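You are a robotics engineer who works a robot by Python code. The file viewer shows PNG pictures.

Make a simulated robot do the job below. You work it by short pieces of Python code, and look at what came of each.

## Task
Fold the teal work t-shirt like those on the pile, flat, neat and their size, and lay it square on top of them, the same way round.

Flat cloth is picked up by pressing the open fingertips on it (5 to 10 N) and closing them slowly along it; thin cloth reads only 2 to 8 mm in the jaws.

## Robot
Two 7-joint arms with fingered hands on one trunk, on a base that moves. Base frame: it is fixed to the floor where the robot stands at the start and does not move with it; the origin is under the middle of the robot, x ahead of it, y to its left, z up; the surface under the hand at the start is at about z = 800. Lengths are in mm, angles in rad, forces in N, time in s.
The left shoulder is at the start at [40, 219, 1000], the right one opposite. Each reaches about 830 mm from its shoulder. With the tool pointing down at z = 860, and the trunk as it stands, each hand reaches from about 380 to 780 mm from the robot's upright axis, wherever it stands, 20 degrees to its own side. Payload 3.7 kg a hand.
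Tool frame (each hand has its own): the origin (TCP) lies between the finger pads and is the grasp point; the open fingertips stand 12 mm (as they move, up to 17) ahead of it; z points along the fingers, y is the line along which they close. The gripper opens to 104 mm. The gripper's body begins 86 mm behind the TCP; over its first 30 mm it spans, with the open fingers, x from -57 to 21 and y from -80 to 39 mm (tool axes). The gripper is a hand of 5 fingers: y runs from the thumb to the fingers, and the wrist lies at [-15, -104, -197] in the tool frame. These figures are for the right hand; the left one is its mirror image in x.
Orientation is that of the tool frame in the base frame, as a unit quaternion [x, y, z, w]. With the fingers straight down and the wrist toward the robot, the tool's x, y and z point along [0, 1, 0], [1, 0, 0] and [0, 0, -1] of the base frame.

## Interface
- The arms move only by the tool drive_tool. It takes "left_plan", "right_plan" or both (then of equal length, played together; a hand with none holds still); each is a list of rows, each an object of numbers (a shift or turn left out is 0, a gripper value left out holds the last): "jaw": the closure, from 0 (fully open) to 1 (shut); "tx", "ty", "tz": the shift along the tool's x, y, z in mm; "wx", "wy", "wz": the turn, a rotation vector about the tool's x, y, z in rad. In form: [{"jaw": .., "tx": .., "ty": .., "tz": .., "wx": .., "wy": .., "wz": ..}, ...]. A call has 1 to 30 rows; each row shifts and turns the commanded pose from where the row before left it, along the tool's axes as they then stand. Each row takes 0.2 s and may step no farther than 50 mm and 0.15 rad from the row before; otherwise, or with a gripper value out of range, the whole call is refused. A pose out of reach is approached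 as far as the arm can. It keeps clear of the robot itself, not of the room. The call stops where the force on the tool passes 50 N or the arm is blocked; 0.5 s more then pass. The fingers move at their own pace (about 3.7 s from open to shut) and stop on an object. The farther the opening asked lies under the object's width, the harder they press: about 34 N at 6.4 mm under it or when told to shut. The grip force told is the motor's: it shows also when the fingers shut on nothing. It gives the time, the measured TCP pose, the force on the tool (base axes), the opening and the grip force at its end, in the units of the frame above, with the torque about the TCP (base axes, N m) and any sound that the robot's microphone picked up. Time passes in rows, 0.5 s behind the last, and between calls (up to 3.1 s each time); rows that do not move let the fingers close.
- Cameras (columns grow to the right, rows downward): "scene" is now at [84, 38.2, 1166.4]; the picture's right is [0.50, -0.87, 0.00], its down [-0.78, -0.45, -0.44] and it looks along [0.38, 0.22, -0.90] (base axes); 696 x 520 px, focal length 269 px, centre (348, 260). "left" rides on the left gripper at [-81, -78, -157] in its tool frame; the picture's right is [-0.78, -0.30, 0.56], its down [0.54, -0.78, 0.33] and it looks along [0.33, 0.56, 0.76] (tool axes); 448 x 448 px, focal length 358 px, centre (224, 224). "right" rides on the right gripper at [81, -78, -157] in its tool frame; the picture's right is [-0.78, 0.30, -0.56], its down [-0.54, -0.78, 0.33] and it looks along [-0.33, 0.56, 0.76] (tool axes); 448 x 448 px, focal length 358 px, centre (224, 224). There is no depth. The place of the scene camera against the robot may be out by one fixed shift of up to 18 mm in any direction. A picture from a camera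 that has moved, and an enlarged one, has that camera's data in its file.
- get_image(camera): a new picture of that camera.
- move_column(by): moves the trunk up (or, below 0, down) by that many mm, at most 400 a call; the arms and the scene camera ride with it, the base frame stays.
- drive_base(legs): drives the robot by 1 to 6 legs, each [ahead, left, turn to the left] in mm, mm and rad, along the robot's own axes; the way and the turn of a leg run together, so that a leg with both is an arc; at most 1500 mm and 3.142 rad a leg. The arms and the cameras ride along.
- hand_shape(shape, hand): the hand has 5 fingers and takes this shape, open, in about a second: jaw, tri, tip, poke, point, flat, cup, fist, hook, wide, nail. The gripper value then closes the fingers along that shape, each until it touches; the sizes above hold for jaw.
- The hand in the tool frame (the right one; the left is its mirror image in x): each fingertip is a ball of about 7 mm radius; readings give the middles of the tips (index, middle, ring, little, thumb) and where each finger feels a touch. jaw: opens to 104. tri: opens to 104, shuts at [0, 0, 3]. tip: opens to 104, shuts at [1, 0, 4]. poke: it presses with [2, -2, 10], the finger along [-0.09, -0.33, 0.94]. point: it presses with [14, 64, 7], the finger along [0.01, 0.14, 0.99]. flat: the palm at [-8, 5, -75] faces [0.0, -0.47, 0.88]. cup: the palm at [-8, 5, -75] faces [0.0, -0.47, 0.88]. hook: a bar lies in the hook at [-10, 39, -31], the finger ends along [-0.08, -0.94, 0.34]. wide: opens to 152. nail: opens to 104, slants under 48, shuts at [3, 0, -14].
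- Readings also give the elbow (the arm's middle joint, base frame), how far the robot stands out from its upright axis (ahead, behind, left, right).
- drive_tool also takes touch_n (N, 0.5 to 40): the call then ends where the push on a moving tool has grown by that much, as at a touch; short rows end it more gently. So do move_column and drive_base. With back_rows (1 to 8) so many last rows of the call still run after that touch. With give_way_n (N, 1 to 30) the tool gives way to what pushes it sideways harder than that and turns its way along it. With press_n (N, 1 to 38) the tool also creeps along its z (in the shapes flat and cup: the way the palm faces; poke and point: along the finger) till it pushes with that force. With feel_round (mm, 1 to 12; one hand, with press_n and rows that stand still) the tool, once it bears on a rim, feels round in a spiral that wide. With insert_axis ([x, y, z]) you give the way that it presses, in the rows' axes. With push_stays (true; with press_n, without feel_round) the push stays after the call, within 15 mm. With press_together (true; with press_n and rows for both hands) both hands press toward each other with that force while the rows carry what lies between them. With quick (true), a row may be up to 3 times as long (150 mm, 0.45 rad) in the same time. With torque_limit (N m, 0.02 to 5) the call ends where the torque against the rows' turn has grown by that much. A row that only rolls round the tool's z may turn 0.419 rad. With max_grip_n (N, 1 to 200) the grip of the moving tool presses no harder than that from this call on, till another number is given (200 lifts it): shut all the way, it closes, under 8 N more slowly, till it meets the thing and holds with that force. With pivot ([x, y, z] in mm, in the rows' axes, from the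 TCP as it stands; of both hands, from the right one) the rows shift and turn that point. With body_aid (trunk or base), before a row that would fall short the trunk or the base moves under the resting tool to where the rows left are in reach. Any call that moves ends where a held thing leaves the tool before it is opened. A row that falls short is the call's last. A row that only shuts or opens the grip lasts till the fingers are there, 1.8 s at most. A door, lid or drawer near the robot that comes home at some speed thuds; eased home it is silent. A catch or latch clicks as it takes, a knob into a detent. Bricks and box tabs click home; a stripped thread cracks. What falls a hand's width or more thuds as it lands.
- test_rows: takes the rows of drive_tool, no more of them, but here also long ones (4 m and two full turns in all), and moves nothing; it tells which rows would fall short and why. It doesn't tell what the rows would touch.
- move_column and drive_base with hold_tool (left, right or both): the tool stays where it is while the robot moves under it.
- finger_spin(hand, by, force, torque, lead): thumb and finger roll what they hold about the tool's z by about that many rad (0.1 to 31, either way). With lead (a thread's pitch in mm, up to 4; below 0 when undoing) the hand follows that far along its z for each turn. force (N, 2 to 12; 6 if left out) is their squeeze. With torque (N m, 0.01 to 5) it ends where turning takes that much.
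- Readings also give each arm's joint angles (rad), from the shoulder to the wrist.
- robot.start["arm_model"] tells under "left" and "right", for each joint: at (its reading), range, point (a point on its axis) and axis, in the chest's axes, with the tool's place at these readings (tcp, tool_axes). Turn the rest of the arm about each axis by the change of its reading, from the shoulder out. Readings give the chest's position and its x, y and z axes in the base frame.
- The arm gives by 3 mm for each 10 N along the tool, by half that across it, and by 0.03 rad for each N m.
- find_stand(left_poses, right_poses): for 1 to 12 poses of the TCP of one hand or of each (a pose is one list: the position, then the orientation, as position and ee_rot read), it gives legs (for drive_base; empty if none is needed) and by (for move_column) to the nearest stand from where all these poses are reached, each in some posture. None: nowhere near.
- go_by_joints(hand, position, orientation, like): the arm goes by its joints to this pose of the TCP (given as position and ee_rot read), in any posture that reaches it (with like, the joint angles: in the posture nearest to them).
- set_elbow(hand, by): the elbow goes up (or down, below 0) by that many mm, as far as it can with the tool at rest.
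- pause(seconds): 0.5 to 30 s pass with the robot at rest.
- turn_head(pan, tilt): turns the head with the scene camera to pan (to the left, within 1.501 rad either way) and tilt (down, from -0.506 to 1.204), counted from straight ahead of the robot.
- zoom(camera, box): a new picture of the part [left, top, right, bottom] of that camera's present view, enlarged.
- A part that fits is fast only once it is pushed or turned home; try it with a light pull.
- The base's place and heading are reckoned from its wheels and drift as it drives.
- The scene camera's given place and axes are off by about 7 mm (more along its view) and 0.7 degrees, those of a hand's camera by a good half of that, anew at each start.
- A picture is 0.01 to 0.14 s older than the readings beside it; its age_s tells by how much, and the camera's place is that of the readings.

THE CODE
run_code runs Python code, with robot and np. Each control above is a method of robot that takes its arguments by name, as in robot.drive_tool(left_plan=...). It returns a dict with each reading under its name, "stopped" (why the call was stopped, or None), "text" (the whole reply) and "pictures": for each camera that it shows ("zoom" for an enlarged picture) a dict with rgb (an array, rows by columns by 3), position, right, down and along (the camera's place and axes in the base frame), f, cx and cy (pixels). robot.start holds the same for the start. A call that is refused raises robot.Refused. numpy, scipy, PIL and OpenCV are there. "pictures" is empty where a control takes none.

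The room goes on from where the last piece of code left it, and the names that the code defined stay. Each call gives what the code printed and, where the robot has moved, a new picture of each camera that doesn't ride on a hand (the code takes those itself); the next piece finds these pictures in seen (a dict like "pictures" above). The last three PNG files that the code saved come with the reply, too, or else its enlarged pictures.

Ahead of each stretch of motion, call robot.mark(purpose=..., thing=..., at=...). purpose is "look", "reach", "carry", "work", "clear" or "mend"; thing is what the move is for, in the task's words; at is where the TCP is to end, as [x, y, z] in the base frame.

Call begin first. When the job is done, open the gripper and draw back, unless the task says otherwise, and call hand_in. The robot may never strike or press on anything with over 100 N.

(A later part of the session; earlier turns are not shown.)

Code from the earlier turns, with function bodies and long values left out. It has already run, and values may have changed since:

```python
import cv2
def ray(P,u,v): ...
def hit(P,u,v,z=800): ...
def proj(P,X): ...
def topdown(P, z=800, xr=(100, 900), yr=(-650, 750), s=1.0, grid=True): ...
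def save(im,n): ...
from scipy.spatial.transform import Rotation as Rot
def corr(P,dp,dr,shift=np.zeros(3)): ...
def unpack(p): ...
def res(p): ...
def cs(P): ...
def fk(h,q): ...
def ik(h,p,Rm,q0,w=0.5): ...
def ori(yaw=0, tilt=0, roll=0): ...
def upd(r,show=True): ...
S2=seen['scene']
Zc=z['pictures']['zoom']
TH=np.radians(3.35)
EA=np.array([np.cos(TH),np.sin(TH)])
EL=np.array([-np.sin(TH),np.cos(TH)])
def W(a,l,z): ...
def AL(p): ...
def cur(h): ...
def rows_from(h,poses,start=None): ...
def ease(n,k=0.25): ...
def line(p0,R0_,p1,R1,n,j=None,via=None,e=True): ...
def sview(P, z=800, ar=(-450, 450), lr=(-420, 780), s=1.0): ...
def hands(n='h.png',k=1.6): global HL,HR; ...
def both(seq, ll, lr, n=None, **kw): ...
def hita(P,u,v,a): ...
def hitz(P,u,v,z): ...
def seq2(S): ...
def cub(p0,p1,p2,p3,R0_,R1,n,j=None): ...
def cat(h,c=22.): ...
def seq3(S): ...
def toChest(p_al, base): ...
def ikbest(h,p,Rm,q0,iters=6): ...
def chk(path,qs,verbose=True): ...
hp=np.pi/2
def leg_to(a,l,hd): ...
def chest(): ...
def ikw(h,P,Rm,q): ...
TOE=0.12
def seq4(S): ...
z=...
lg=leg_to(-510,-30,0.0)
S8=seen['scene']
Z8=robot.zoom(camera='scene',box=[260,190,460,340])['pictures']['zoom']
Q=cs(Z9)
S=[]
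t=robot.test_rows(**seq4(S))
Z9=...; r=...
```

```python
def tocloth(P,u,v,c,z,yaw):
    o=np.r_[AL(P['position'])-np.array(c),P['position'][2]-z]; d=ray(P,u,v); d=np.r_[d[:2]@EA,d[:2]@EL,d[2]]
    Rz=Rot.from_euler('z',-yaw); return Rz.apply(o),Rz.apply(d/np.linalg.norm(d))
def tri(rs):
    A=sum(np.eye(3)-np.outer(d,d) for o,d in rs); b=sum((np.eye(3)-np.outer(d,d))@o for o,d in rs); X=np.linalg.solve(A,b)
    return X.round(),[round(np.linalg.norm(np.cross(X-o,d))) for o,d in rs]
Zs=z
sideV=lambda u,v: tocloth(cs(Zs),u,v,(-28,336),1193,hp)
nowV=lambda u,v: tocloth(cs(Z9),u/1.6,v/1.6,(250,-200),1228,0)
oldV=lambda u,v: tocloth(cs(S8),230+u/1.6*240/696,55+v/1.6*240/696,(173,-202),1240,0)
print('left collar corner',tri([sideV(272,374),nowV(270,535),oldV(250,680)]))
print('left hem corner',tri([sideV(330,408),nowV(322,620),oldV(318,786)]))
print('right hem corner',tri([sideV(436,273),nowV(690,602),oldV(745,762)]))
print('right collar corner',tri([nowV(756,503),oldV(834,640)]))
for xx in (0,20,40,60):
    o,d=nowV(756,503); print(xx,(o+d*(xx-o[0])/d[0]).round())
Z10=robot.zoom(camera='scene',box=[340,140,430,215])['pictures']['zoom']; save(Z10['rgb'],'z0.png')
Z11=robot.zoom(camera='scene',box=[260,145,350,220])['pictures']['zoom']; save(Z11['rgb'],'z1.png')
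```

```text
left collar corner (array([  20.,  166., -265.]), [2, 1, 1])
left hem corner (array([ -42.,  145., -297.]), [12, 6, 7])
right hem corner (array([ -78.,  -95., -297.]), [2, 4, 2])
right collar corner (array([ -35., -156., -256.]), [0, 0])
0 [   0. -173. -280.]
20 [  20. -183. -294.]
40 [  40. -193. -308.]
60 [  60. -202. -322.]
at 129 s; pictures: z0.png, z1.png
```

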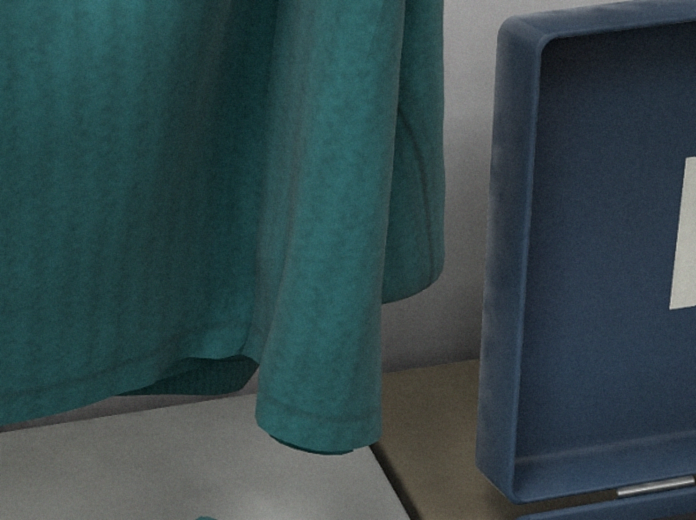

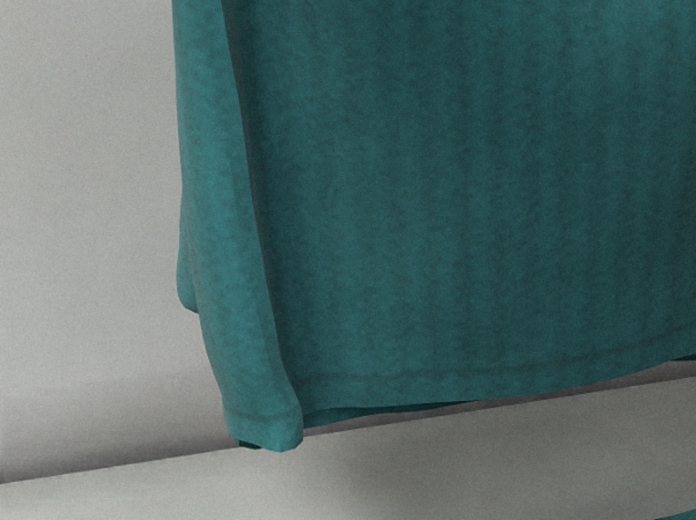

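```python
robot.mark(purpose='mend',thing='teal t-shirt, side folds rolled out; lay it back on the table',at=W(-255,90,825).tolist())
lg=leg_to(-530,300,0.0); print(lg)
r=upd(robot.drive_base(legs=[lg])); print(AL(r['robot x, y, heading'][:2]))
r=upd(robot.turn_head(pan=0.0,tilt=1.0))
cl,cr=AL(cur('left')[0]),AL(cur('right')[0]); print(cl,cr); C0=(cl+cr)/2
S=[]
for s in ease(9,0.35):
    s=min(s,1); S.append((C0[0]+(95-C0[0])*s,C0[1]+(200-C0[1])*s,1227-47*s,114-3*s,0,0.75-0.25*s,None))
for s in np.linspace(0,1,20)[1:]:
    S.append((95-345*s,200,1180-355*s,111,0,0.5-0.7*s,None))
t=robot.test_rows(**seq4(S)); print(t['text'])
```

```text
[-18.043414575311857, 333.143824799161, -0.010531470058189968]
t 131.7 stopped None base [-45.7, 99.0, 0.048] chest z 1200.9
  left [716.5, 77.3, 1230.4] yaw/roll/tilt [-0.045  0.08   0.744] F [-1.3, 0.2, 0.0] w 2.2 g 34.1 q [1.871, -0.061, -1.784, 0.831, 0.654, -0.812, 1.269]
  right [725.1, -150.2, 1226.2] yaw/roll/tilt [ 0.128 -0.081  0.747] F [-0.6, 0.1, -1.2] w 1.0 g 33.4 q [1.4, 0.661, -0.869, 1.227, 0.675, -0.757, 0.384]
[-528.358  308.802]
t 133.0 stopped None base [-45.7, 99.0, 0.048] chest z 1200.8
  left [715.9, 76.1, 1230.3] yaw/roll/tilt [-0.045  0.08   0.744] F [-1.0, 0.2, 0.1] w 2.2 g 34.3 q [1.871, -0.061, -1.784, 0.833, 0.654, -0.812, 1.269]
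  right [725.4, -150.8, 1226.0] yaw/roll/tilt [ 0.126 -0.081  0.746] F [-0.7, -0.4, -0.9] w 1.0 g 34.3 q [1.4, 0.66, -0.869, 1.227, 0.674, -0.757, 0.384]
[230.602 241.437] [226.827  14.37 ]
every row is in reach
left fingertips at the last pose, as now bent (base frame): [[243.0, 108.0, 820.0], [242.0, 132.0, 821.0], [237.0, 146.0, 826.0], [242.0, 161.0, 837.0], [241.0, 120.0, 829.0]]
right fingertips at the last pose, as now bent (base frame): [[258.0, -96.0, 813.0], [255.0, -115.0, 815.0], [252.0, -132.0, 820.0], [259.0, -145.0, 832.0], [247.0, -101.0, 822.0]]
at 133 s; pictures: scene
```

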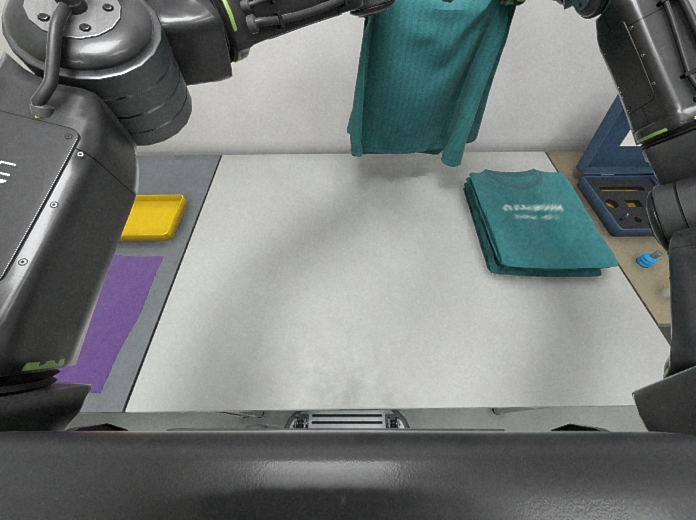

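```python
def resample(P,n,k=0.2):
    P=np.array(P,float); d=np.r_[0,np.cumsum(np.linalg.norm(np.diff(P[:,:3],axis=0),axis=1))]; s=np.minimum(ease(n,k),1)*d[-1]
    from scipy.interpolate import PchipInterpolator
    return PchipInterpolator(d,P)(s)
K=[(C0[0],C0[1],1228,114,.75),(195,185,1190,113,.7),(170,200,1158,112,.62),(120,200,1110,112,.52),(35,200,1088,112,.4),(-60,200,1005,112,.25),(-160,200,905,112,.05),(-222,200,845,112,-.08),(-240,200,828,112,-.1)]
S=[(a,l,z_,hf,0,t,None) for a,l,z_,hf,t in resample(K,30,0.15)]
t=robot.test_rows(**seq4(S)); print(t['text'])
if 'every row is in reach' in t['text']:
    r=upd(robot.drive_tool(**seq4(S)))
    hands()
    z=robot.zoom(camera='scene',box=[240,180,560,420])['pictures']['zoom']; save(cv2.resize(z['rgb'],None,fx=1.5,fy=1.5,interpolation=cv2.INTER_CUBIC),'z.png')
    save(sview(cs(z),z=815,ar=(-320,220),lr=(-60,460),s=1.8),'t0.png')
```

```text
every row is in reach
left fingertips at the last pose, as now bent (base frame): [[253.0, 110.0, 824.0], [252.0, 133.0, 825.0], [247.0, 148.0, 829.0], [251.0, 162.0, 841.0], [250.0, 121.0, 833.0]]
right fingertips at the last pose, as now bent (base frame): [[269.0, -96.0, 818.0], [266.0, -115.0, 820.0], [262.0, -132.0, 823.0], [268.0, -146.0, 836.0], [257.0, -102.0, 826.0]]
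t 142.1 stopped None base [-45.7, 99.0, 0.048] chest z 1201.3
  left [241.9, 119.8, 829.9] yaw/roll/tilt [-0.059 -0.009 -0.099] F [0.5, 0.2, 1.2] w 2.2 g 34.1 q [1.3, 0.262, -2.028, 2.257, 0.527, -1.597, 2.059]
  right [255.6, -104.6, 826.4] yaw/roll/tilt [ 0.182  0.013 -0.094] F [0.8, 0.2, 2.0] w 0.8 g 33.3 q [0.374, 1.227, -1.121, 2.473, 0.281, -1.185, 1.225]
  extra {"left joints allow a turn about the tool's z of": [1.571, -1.047], "right joints allow a turn about the tool's z of": [0.873, -4.363]}
at 142 s; pictures: scene, h.png, z.png, t0.png
```

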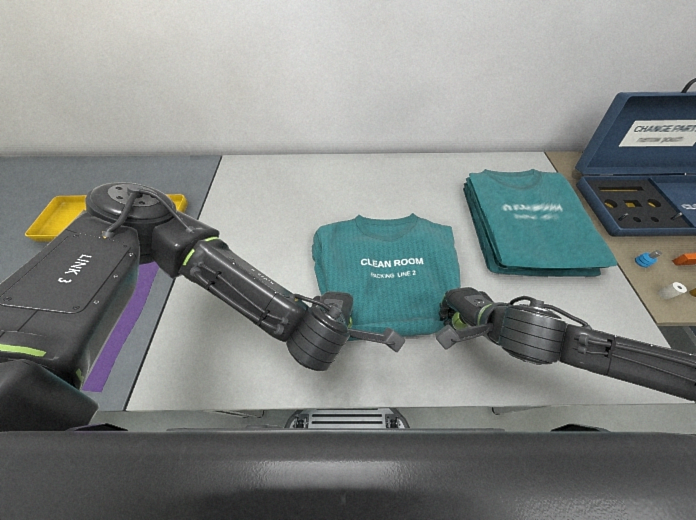

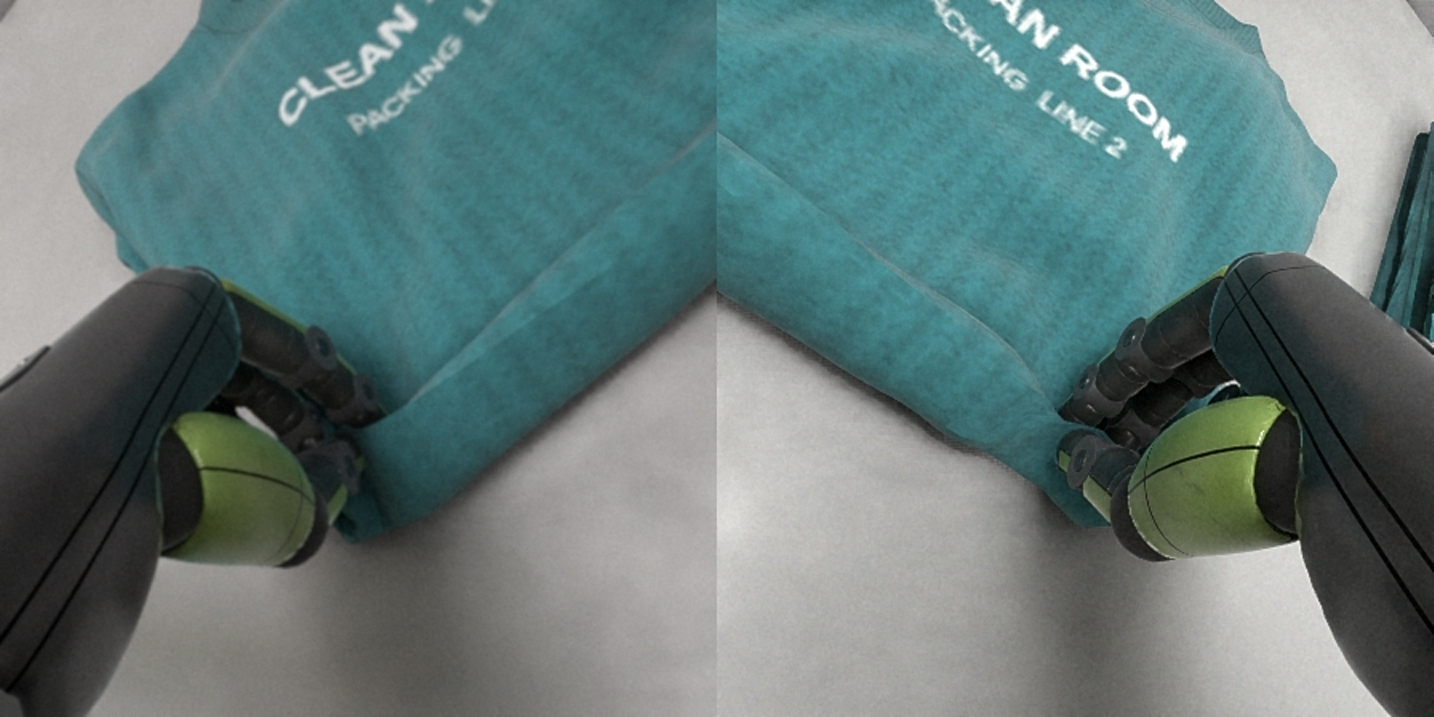

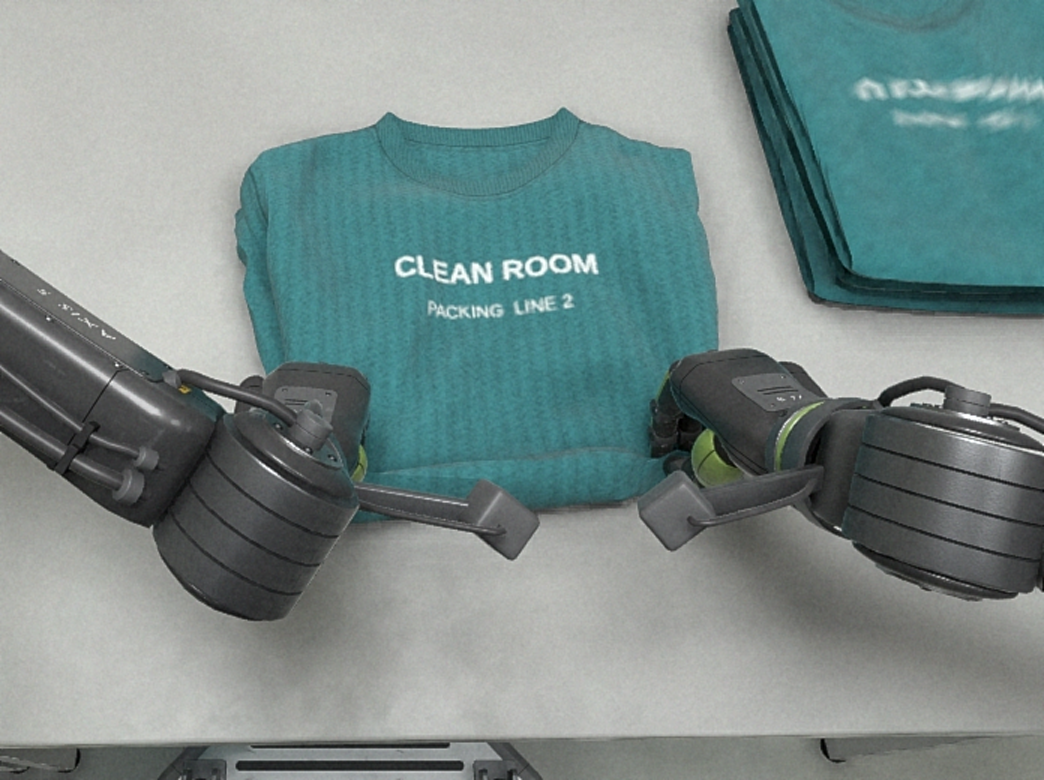

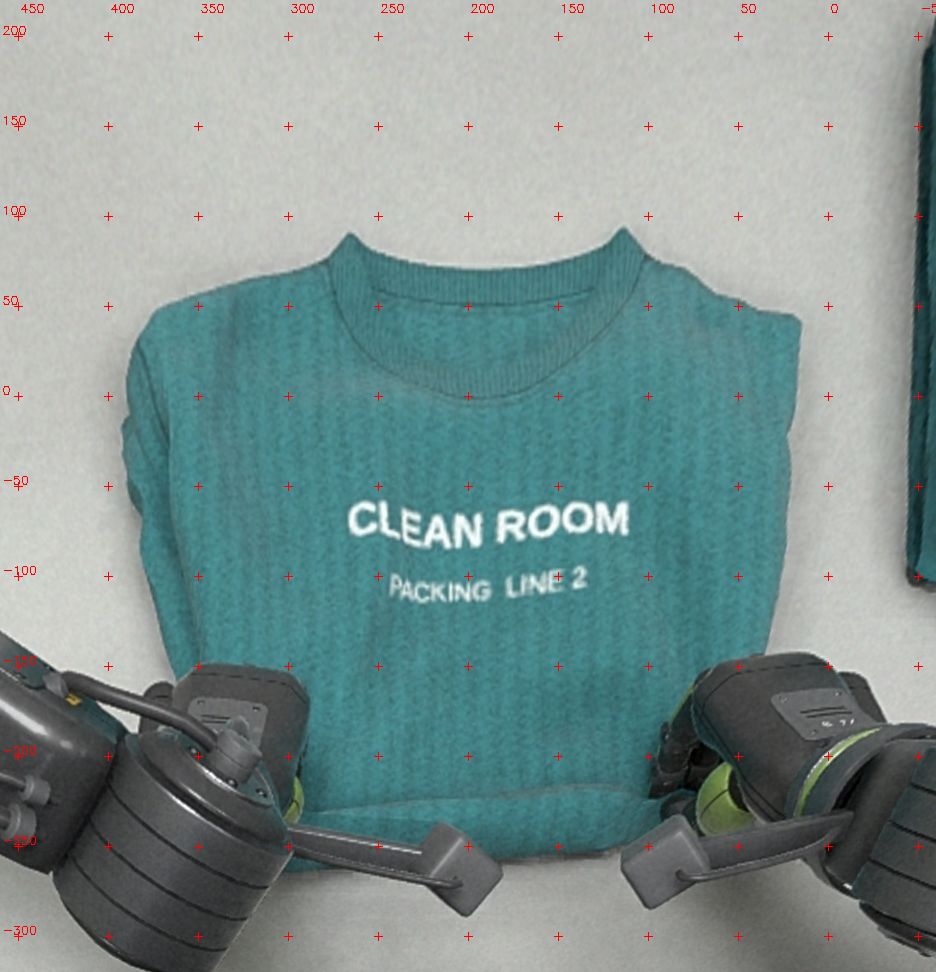

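```python
a=robot.zoom(camera='left',box=[30,50,160,180])['pictures']['zoom']; b=robot.zoom(camera='right',box=[280,40,410,170])['pictures']['zoom']
save(cv2.resize(np.hstack([a['rgb'],b['rgb']]),None,fx=1.6,fy=1.6,interpolation=cv2.INTER_CUBIC),'h.png')
z1=robot.zoom(camera='scene',box=[290,205,406,292])['pictures']['zoom']; z2=robot.zoom(camera='scene',box=[375,205,491,292])['pictures']['zoom']
save(np.hstack([z1['rgb'],z2['rgb']]),'z.png')
```

```text
at 142 s; pictures: h.png, z.png
```

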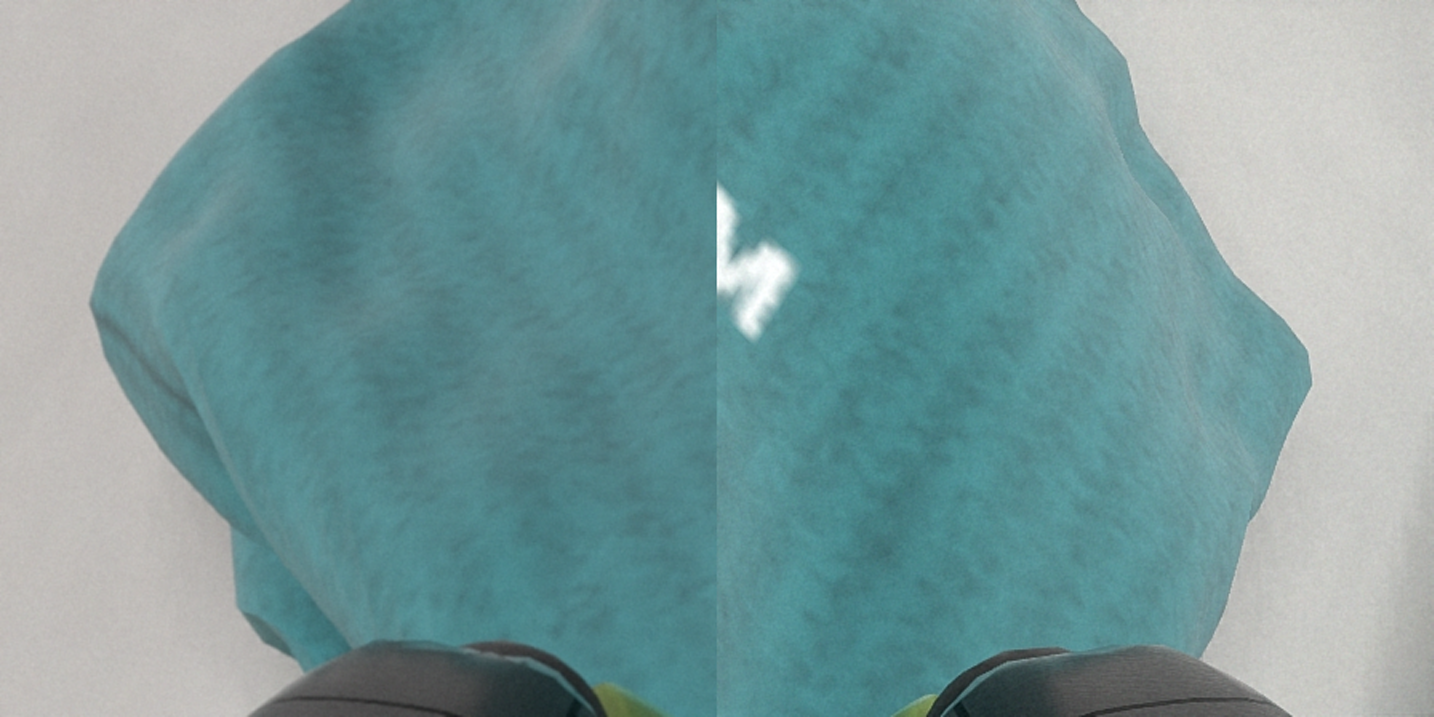

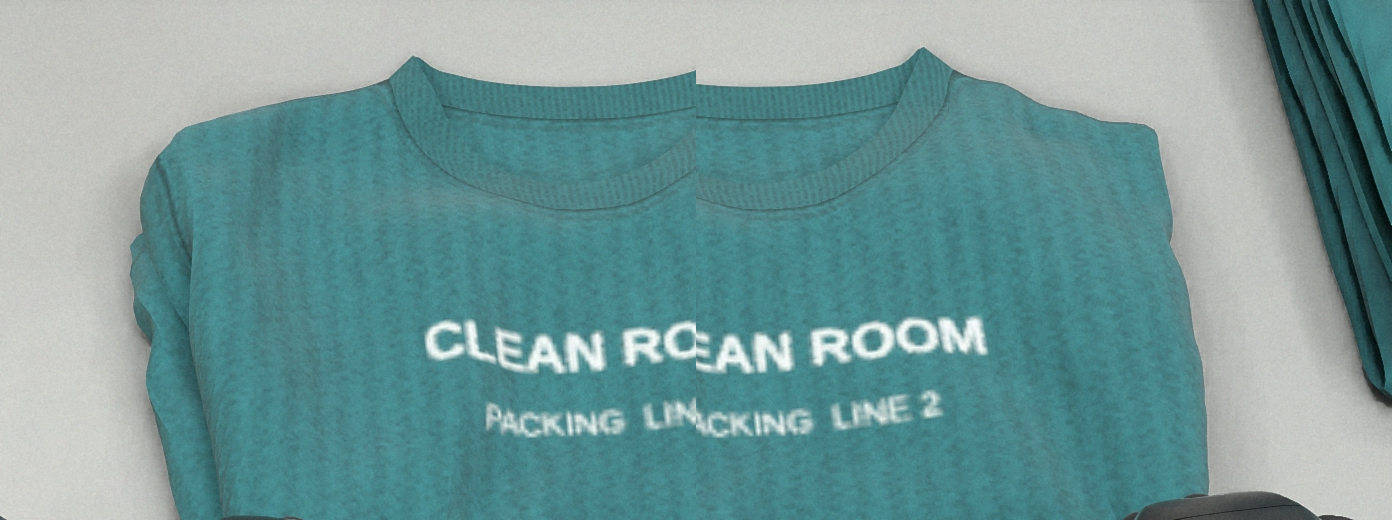

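```python
robot.mark(purpose='mend',thing='teal t-shirt, let go and reach for the shoulder to refold',at=W(42,322,820).tolist())
S=[(-240,200,828+1.0*i,112,0,-.1,j) for i,j in enumerate([0.94,0.885,0.83,0.775,0.72,0.665])]+[(-240,200,840,112,0,-.1,0.62),(-239,200,852,112,0,-.1,0.62),(-236,200,870,112,0,-.1,0.62)]
d=seq4(S)
pl0=W(-236,312,872); Rl0=Rot.from_euler('z',TH).as_matrix()@Rot.from_euler('y',.1).as_matrix()@ori(-TOE)
pr0=W(-236,88,868); Rr0=Rot.from_euler('z',TH).as_matrix()@Rot.from_euler('y',.1).as_matrix()@ori(TOE)
n=19
lp=d['left_plan']+rows_from('left',line(pl0,Rl0,W(-60,520,900),ori(TH-1.2),n,0.58,via=W(-230,500,930)),start=(pl0,Rl0))
rp=d['right_plan']+rows_from('right',line(pr0,Rr0,W(42,322,860),ori(TH+hp),n,0.65,via=W(-120,120,950)),start=(pr0,Rr0))
t=robot.test_rows(left_plan=lp,right_plan=rp); print(t['text'])
if 'every row is in reach' in t['text']:
    r=upd(robot.drive_tool(left_plan=lp,right_plan=rp))
    hands()
    z=robot.zoom(camera='scene',box=[260,180,520,375])['pictures']['zoom']; save(cv2.resize(z['rgb'],None,fx=1.5,fy=1.5,interpolation=cv2.INTER_CUBIC),'z.png')
    save(np.hstack([sview(HL,z=818,ar=(-150,150),lr=(200,480),s=2.5),sview(HR,z=818,ar=(-150,150),lr=(200,480),s=2.5)]),'t0.png')
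```

```text
right hand would fall short: row 8, 9 (row 8: joint 4 at its end (1 is at the shoulder); short by 7.0 mm and 0.0 rad; another posture of the arm reaches the last pose; with body_aid the robot looks for a place from which the rows are in reach)
left fingertips at the last pose, as now bent (base frame): [[407.0, 323.0, 894.0], [427.0, 334.0, 895.0], [436.0, 346.0, 899.0], [451.0, 351.0, 911.0], [415.0, 331.0, 903.0]]
right fingertips at the last pose, as now bent (base frame): [[517.0, 159.0, 851.0], [535.0, 153.0, 853.0], [552.0, 148.0, 856.0], [566.0, 151.0, 869.0], [521.0, 146.0, 858.0]]
at 142 s; pictures: scene
```

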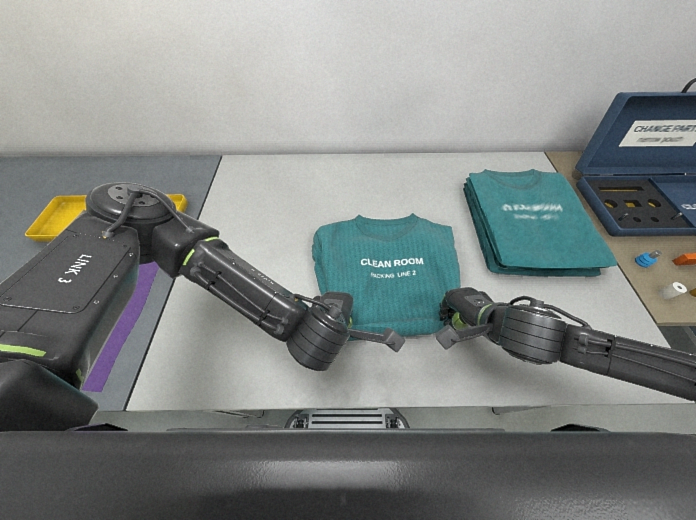

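```python
S=[(-240,200,828+1.0*i,112,0,-.1-0.01*i,j) for i,j in enumerate([0.94,0.885,0.83,0.775,0.72,0.665])]+[(-240,200,840,112,0,-.19,0.62),(-239,200,852,112,0,-.24,0.62),(-236,200,870,112,0,-.3,0.62)]
d=seq4(S)
pl0=W(-236,312,872); Rl0=Rot.from_euler('z',TH).as_matrix()@Rot.from_euler('y',.3).as_matrix()@ori(-TOE)
pr0=W(-236,88,868); Rr0=Rot.from_euler('z',TH).as_matrix()@Rot.from_euler('y',.3).as_matrix()@ori(TOE)
n=19
lp=d['left_plan']+rows_from('left',line(pl0,Rl0,W(-60,520,900),ori(TH-1.2),n,0.58,via=W(-200,500,930)),start=(pl0,Rl0))
rp=d['right_plan']+rows_from('right',line(pr0,Rr0,W(42,322,860),ori(TH+hp),n,0.65,via=W(-90,120,950)),start=(pr0,Rr0))
t=robot.test_rows(left_plan=lp,right_plan=rp); print(t['text'])
if 'every row is in reach' in t['text']:
    r=upd(robot.drive_tool(left_plan=lp,right_plan=rp))
    hands()
    z=robot.zoom(camera='scene',box=[260,180,520,375])['pictures']['zoom']; save(cv2.resize(z['rgb'],None,fx=1.5,fy=1.5,interpolation=cv2.INTER_CUBIC),'z.png')
    save(np.hstack([sview(HL,z=818,ar=(-150,150),lr=(200,480),s=2.5),sview(HR,z=818,ar=(-150,150),lr=(200,480),s=2.5)]),'t0.png')
```

```text
every row is in reach
left fingertips at the last pose, as now bent (base frame): [[407.0, 322.0, 895.0], [427.0, 334.0, 896.0], [437.0, 346.0, 899.0], [451.0, 350.0, 911.0], [415.0, 331.0, 904.0]]
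right fingertips at the last pose, as now bent (base frame): [[517.0, 159.0, 851.0], [535.0, 153.0, 853.0], [552.0, 148.0, 856.0], [566.0, 150.0, 869.0], [521.0, 146.0, 858.0]]
t 148.9 stopped None base [-45.7, 99.0, 0.048] chest z 1199.4
  left [409.7, 337.1, 899.6] yaw/roll/tilt [-1.141 -0.002  0.008] F [-0.2, -0.1, 0.2] w 41.9 g 0.1 q [1.611, 1.035, -1.958, 1.749, 1.984, -0.674, -0.754]
  right [524.4, 143.9, 856.5] yaw/roll/tilt [ 1.621  0.006 -0.002] F [0.1, -0.4, -0.1] w 36.3 g 0.1 q [1.124, 0.103, -1.052, 0.789, 1.506, -1.232, -1.105]
  extra {"left joints allow a turn about the tool's z of": [2.618, -0.175], "right joints allow a turn about the tool's z of": [2.793, -0.175]}
at 149 s; pictures: scene, h.png, z.png, t0.png
```

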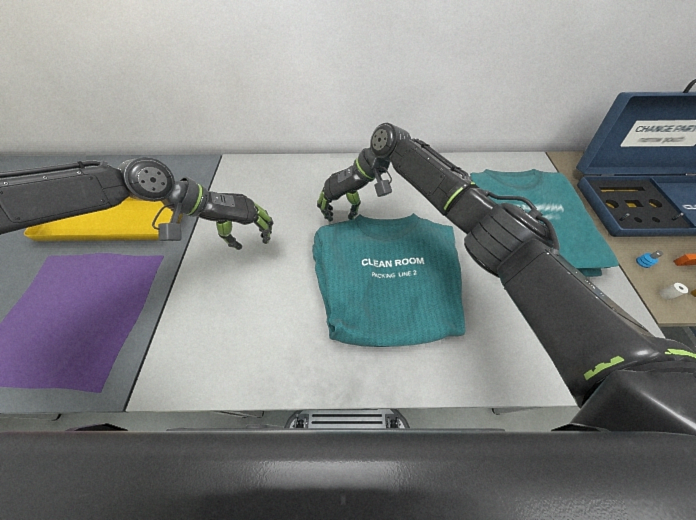

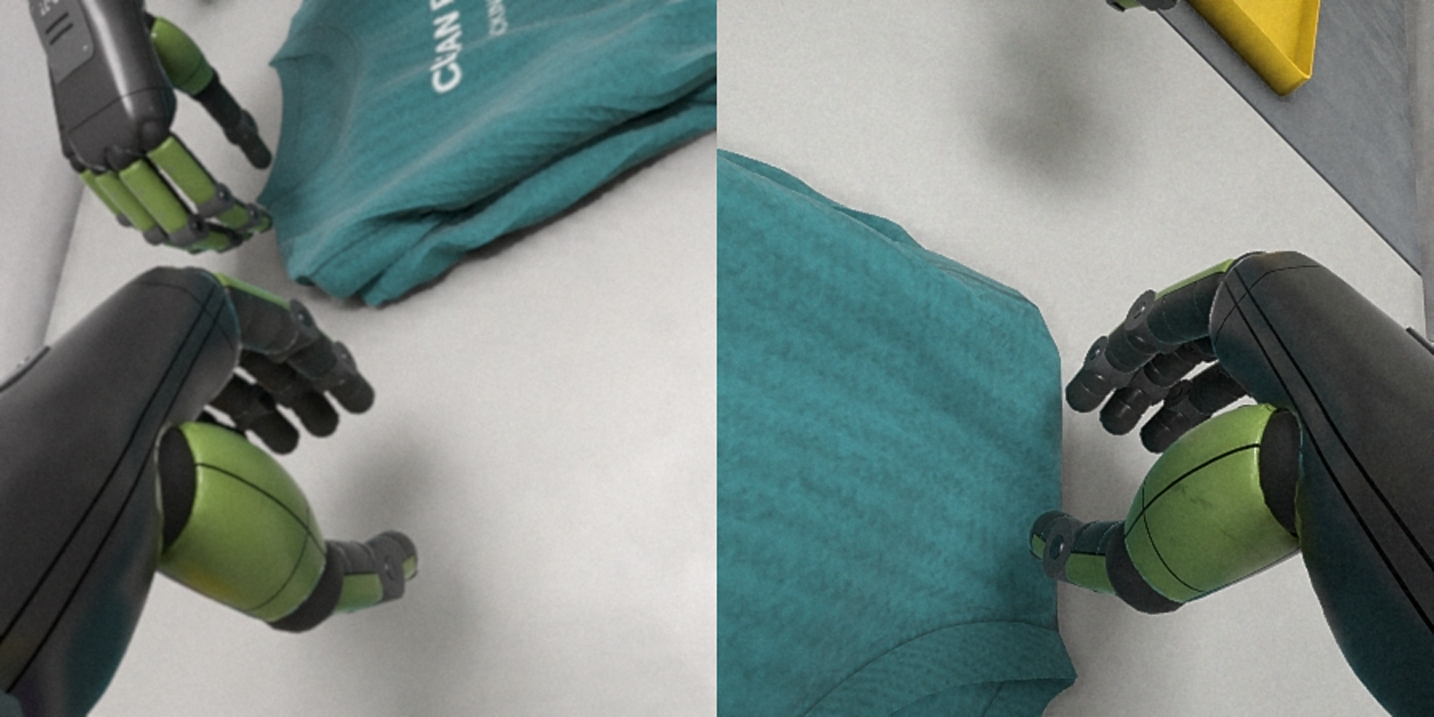

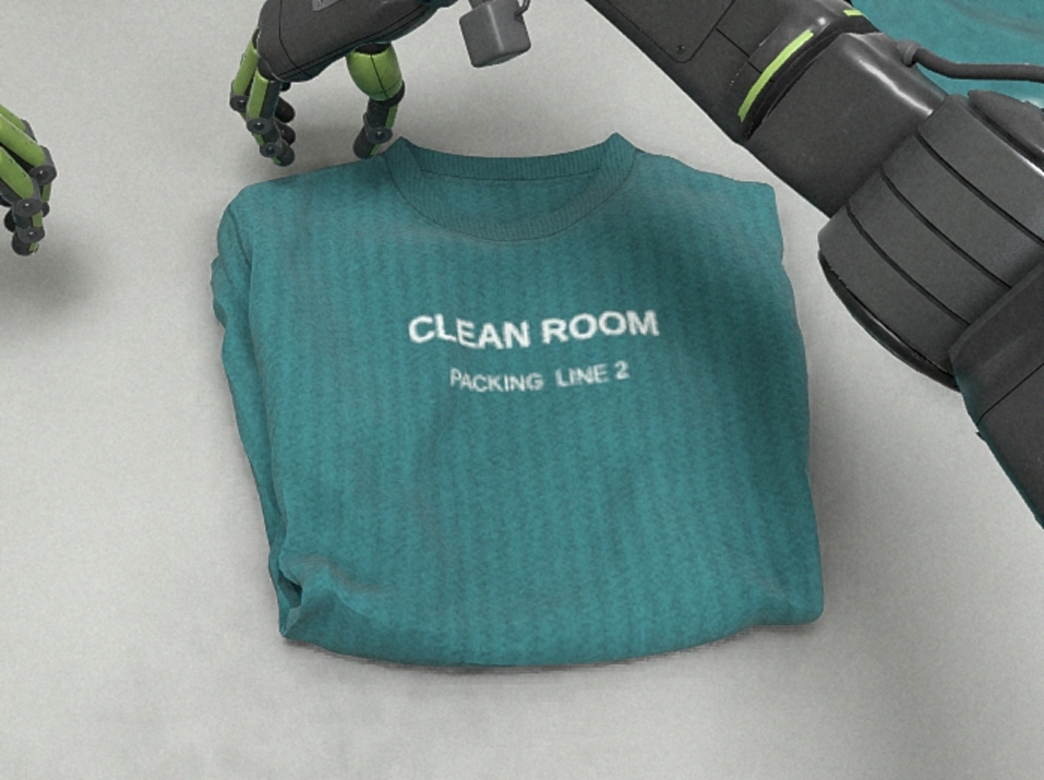

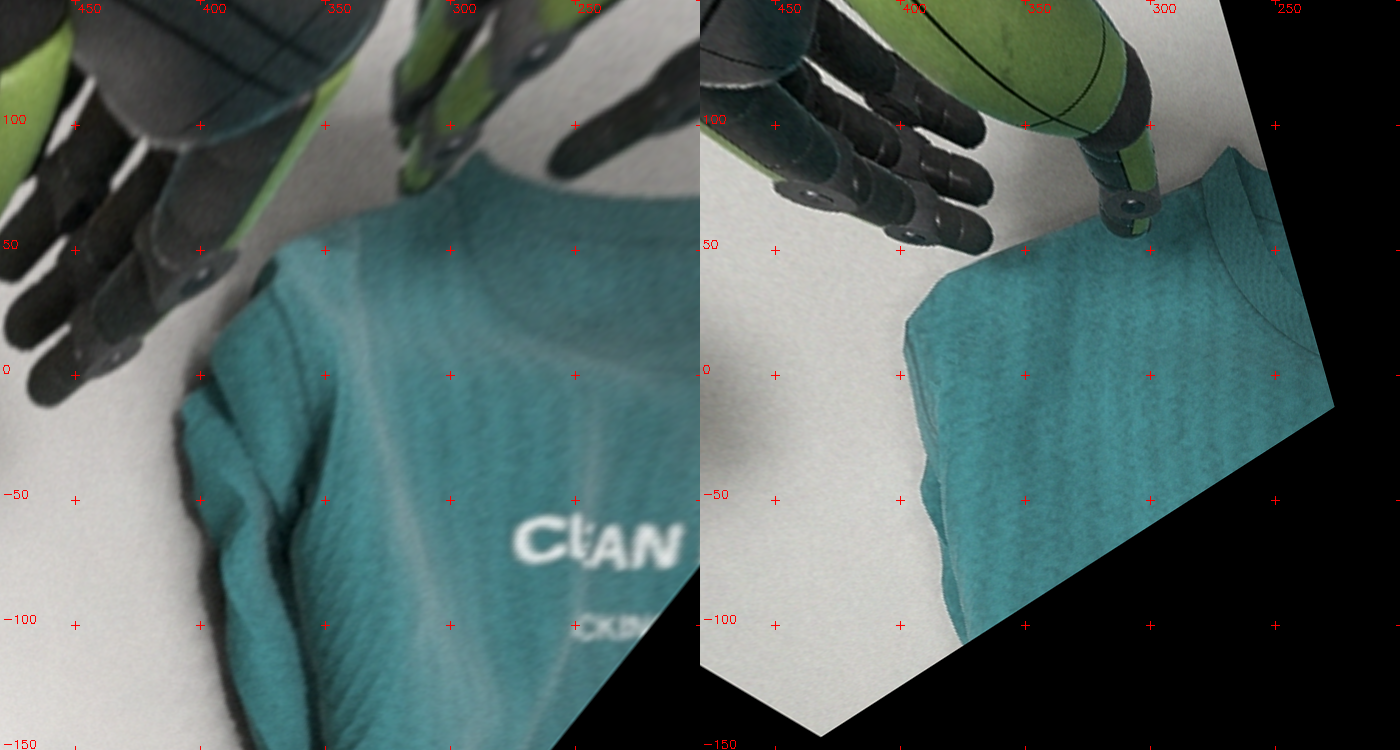

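```python
RR=ori(TH+hp+0.08)
rp=rows_from('right',line(*cur('right'),W(33,317,808),RR,12,e=False))
r=upd(robot.drive_tool(right_plan=rp,touch_n=2.5))
print(AL(cur('right')[0]))
hands('h0.png')
js=np.linspace(0.65,1.0,8)[1:]
rows=[{'tz':0.0} for _ in range(4)]+[{'jaw':float(j)} for j in js]+[{'jaw':1.0}]*3
r=upd(robot.drive_tool(right_plan=rows,press_n=7))
print(r['right_fingertips'],AL(cur('right')[0]))
hands()
```

```text
t 152.2 stopped stopped in row 12 (right hand): the force on the tool changed by as much as was asked; the commanded pose now lies on the row's line, as far along as the tool got base [-45.7, 99.0, 0.048] chest z 1199.4
  left [409.8, 337.4, 899.2] yaw/roll/tilt [-1.141 -0.002  0.008] F [-0.3, -0.1, 0.4] w 41.9 g 0.1 q [1.611, 1.033, -1.958, 1.747, 1.984, -0.674, -0.756]
  right [513.9, 140.2, 810.4] yaw/roll/tilt [ 1.711  0.    -0.004] F [0.0, 0.0, 1.1] w 36.2 g 0.0 q [1.07, 0.059, -1.045, 0.672, 1.51, -1.222, -1.292]
  extra {"right joints allow a turn about the tool's z of": [2.793, -0.175], 'stopped in row 12 (right hand)': "the force on the tool changed by as much as was asked; the commanded pose now lies on the row's line, as far along as the tool got"}
[ 32.693 317.232]
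t 157.3 stopped None base [-45.7, 99.0, 0.048] chest z 1199.7
  left [409.5, 337.3, 899.6] yaw/roll/tilt [-1.141  0.001  0.006] F [-0.1, 0.0, 0.5] w 41.9 g 0.0 q [1.609, 1.031, -1.957, 1.744, 1.988, -0.674, -0.757]
  right [513.2, 142.0, 809.2] yaw/roll/tilt [ 1.713 -0.003  0.008] F [-0.3, -0.4, 7.9] w 5.9 g 34.1 q [1.068, 0.051, -1.035, 0.653, 1.515, -1.218, -1.312]
  extra {'left_mean force': [-0.22, -0.09, 0.36], 'right_mean force': [-0.08, -0.55, 6.53], "right joints allow a turn about the tool's z of": [2.793, -0.175]}
[[3.8, 13.8, 5.0], [-11.6, 10.6, 3.4], [-28.2, 7.0, -0.3], [-43.3, 8.8, -11.7], [1.5, -1.6, -0.1]] [ 32.1   319.069]
at 158 s; pictures: scene, h0.png, h.png
```

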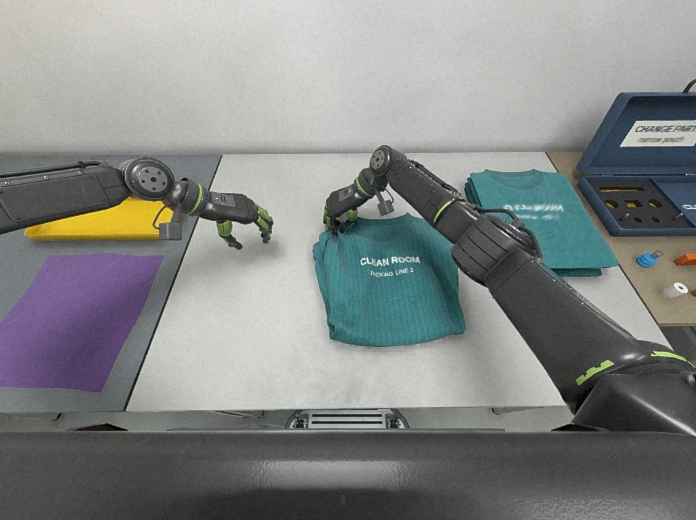

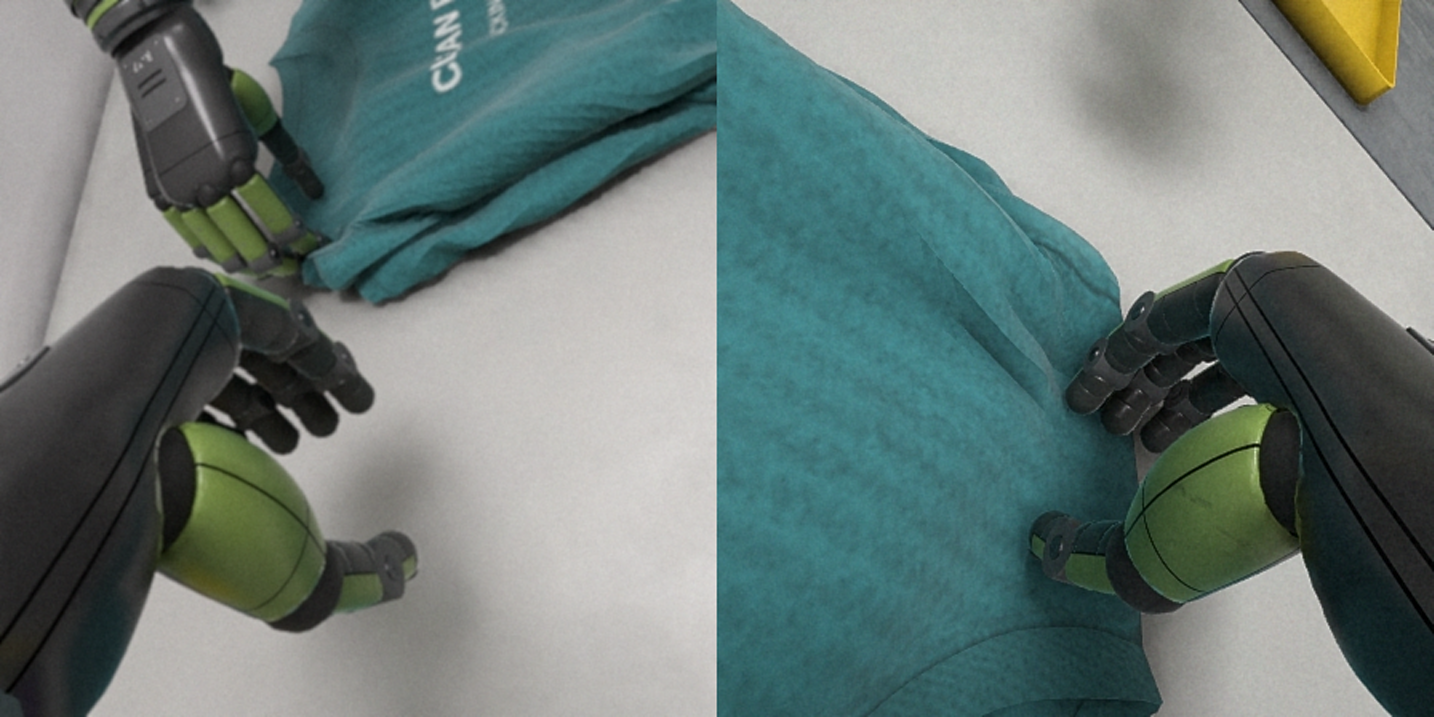

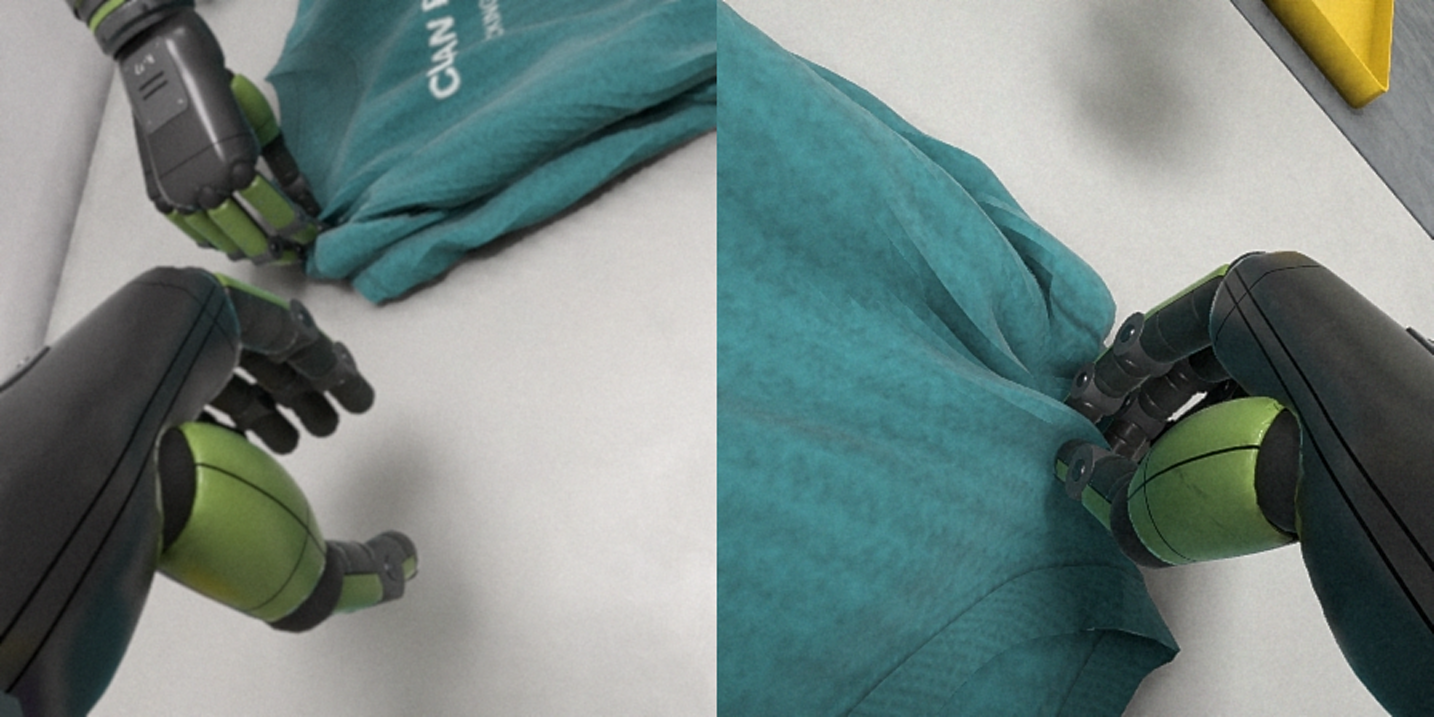

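```python
robot.mark(purpose='mend',thing='teal t-shirt, peel the top half open',at=W(-60,215,975).tolist())
pr,Rr=cur('right')
rp=rows_from('right',line(pr,Rr,W(-60,215,975),ori(TH+0.9),14,via=W(15,312,930)))
t=robot.test_rows(right_plan=rp); print(t['text'])
if 'every row is in reach' in t['text']:
    r=upd(robot.drive_tool(right_plan=rp))
    print(r['right_fingertips'])
    hands()
    z=robot.zoom(camera='scene',box=[260,160,520,355])['pictures']['zoom']; save(cv2.resize(z['rgb'],None,fx=1.5,fy=1.5,interpolation=cv2.INTER_CUBIC),'z.png')
    a=robot.zoom(camera='left',box=[120,20,340,240])['pictures']['zoom']; save(cv2.resize(a['rgb'],None,fx=1.8,fy=1.8,interpolation=cv2.INTER_CUBIC),'z0.png')
```

```text
every row is in reach
right fingertips at the last pose, as now bent (base frame): [[430.0, 47.0, 967.0], [445.0, 34.0, 967.0], [453.0, 21.0, 971.0], [467.0, 15.0, 983.0], [426.0, 32.0, 971.0]]
t 160.8 stopped None base [-45.7, 99.0, 0.048] chest z 1200.1
  left [409.9, 336.9, 899.3] yaw/roll/tilt [-1.141 -0.002  0.008] F [-0.2, -0.1, 0.5] w 41.9 g 0.0 q [1.607, 1.033, -1.957, 1.744, 1.988, -0.674, -0.759]
  right [427.4, 31.7, 971.6] yaw/roll/tilt [ 0.957 -0.007 -0.008] F [0.5, -0.1, -0.9] w 2.6 g 34.1 q [1.011, 0.705, -0.951, 1.946, 1.15, -1.29, 0.134]
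  extra {"right joints allow a turn about the tool's z of": [2.618, -3.142]}
[[5.5, 14.4, 4.7], [-12.1, 6.8, 3.0], [-26.5, 3.9, -0.4], [-41.7, 5.8, -11.7], [2.1, 0.8, -0.2]]
at 161 s; pictures: scene, h.png, z.png, z0.png
```

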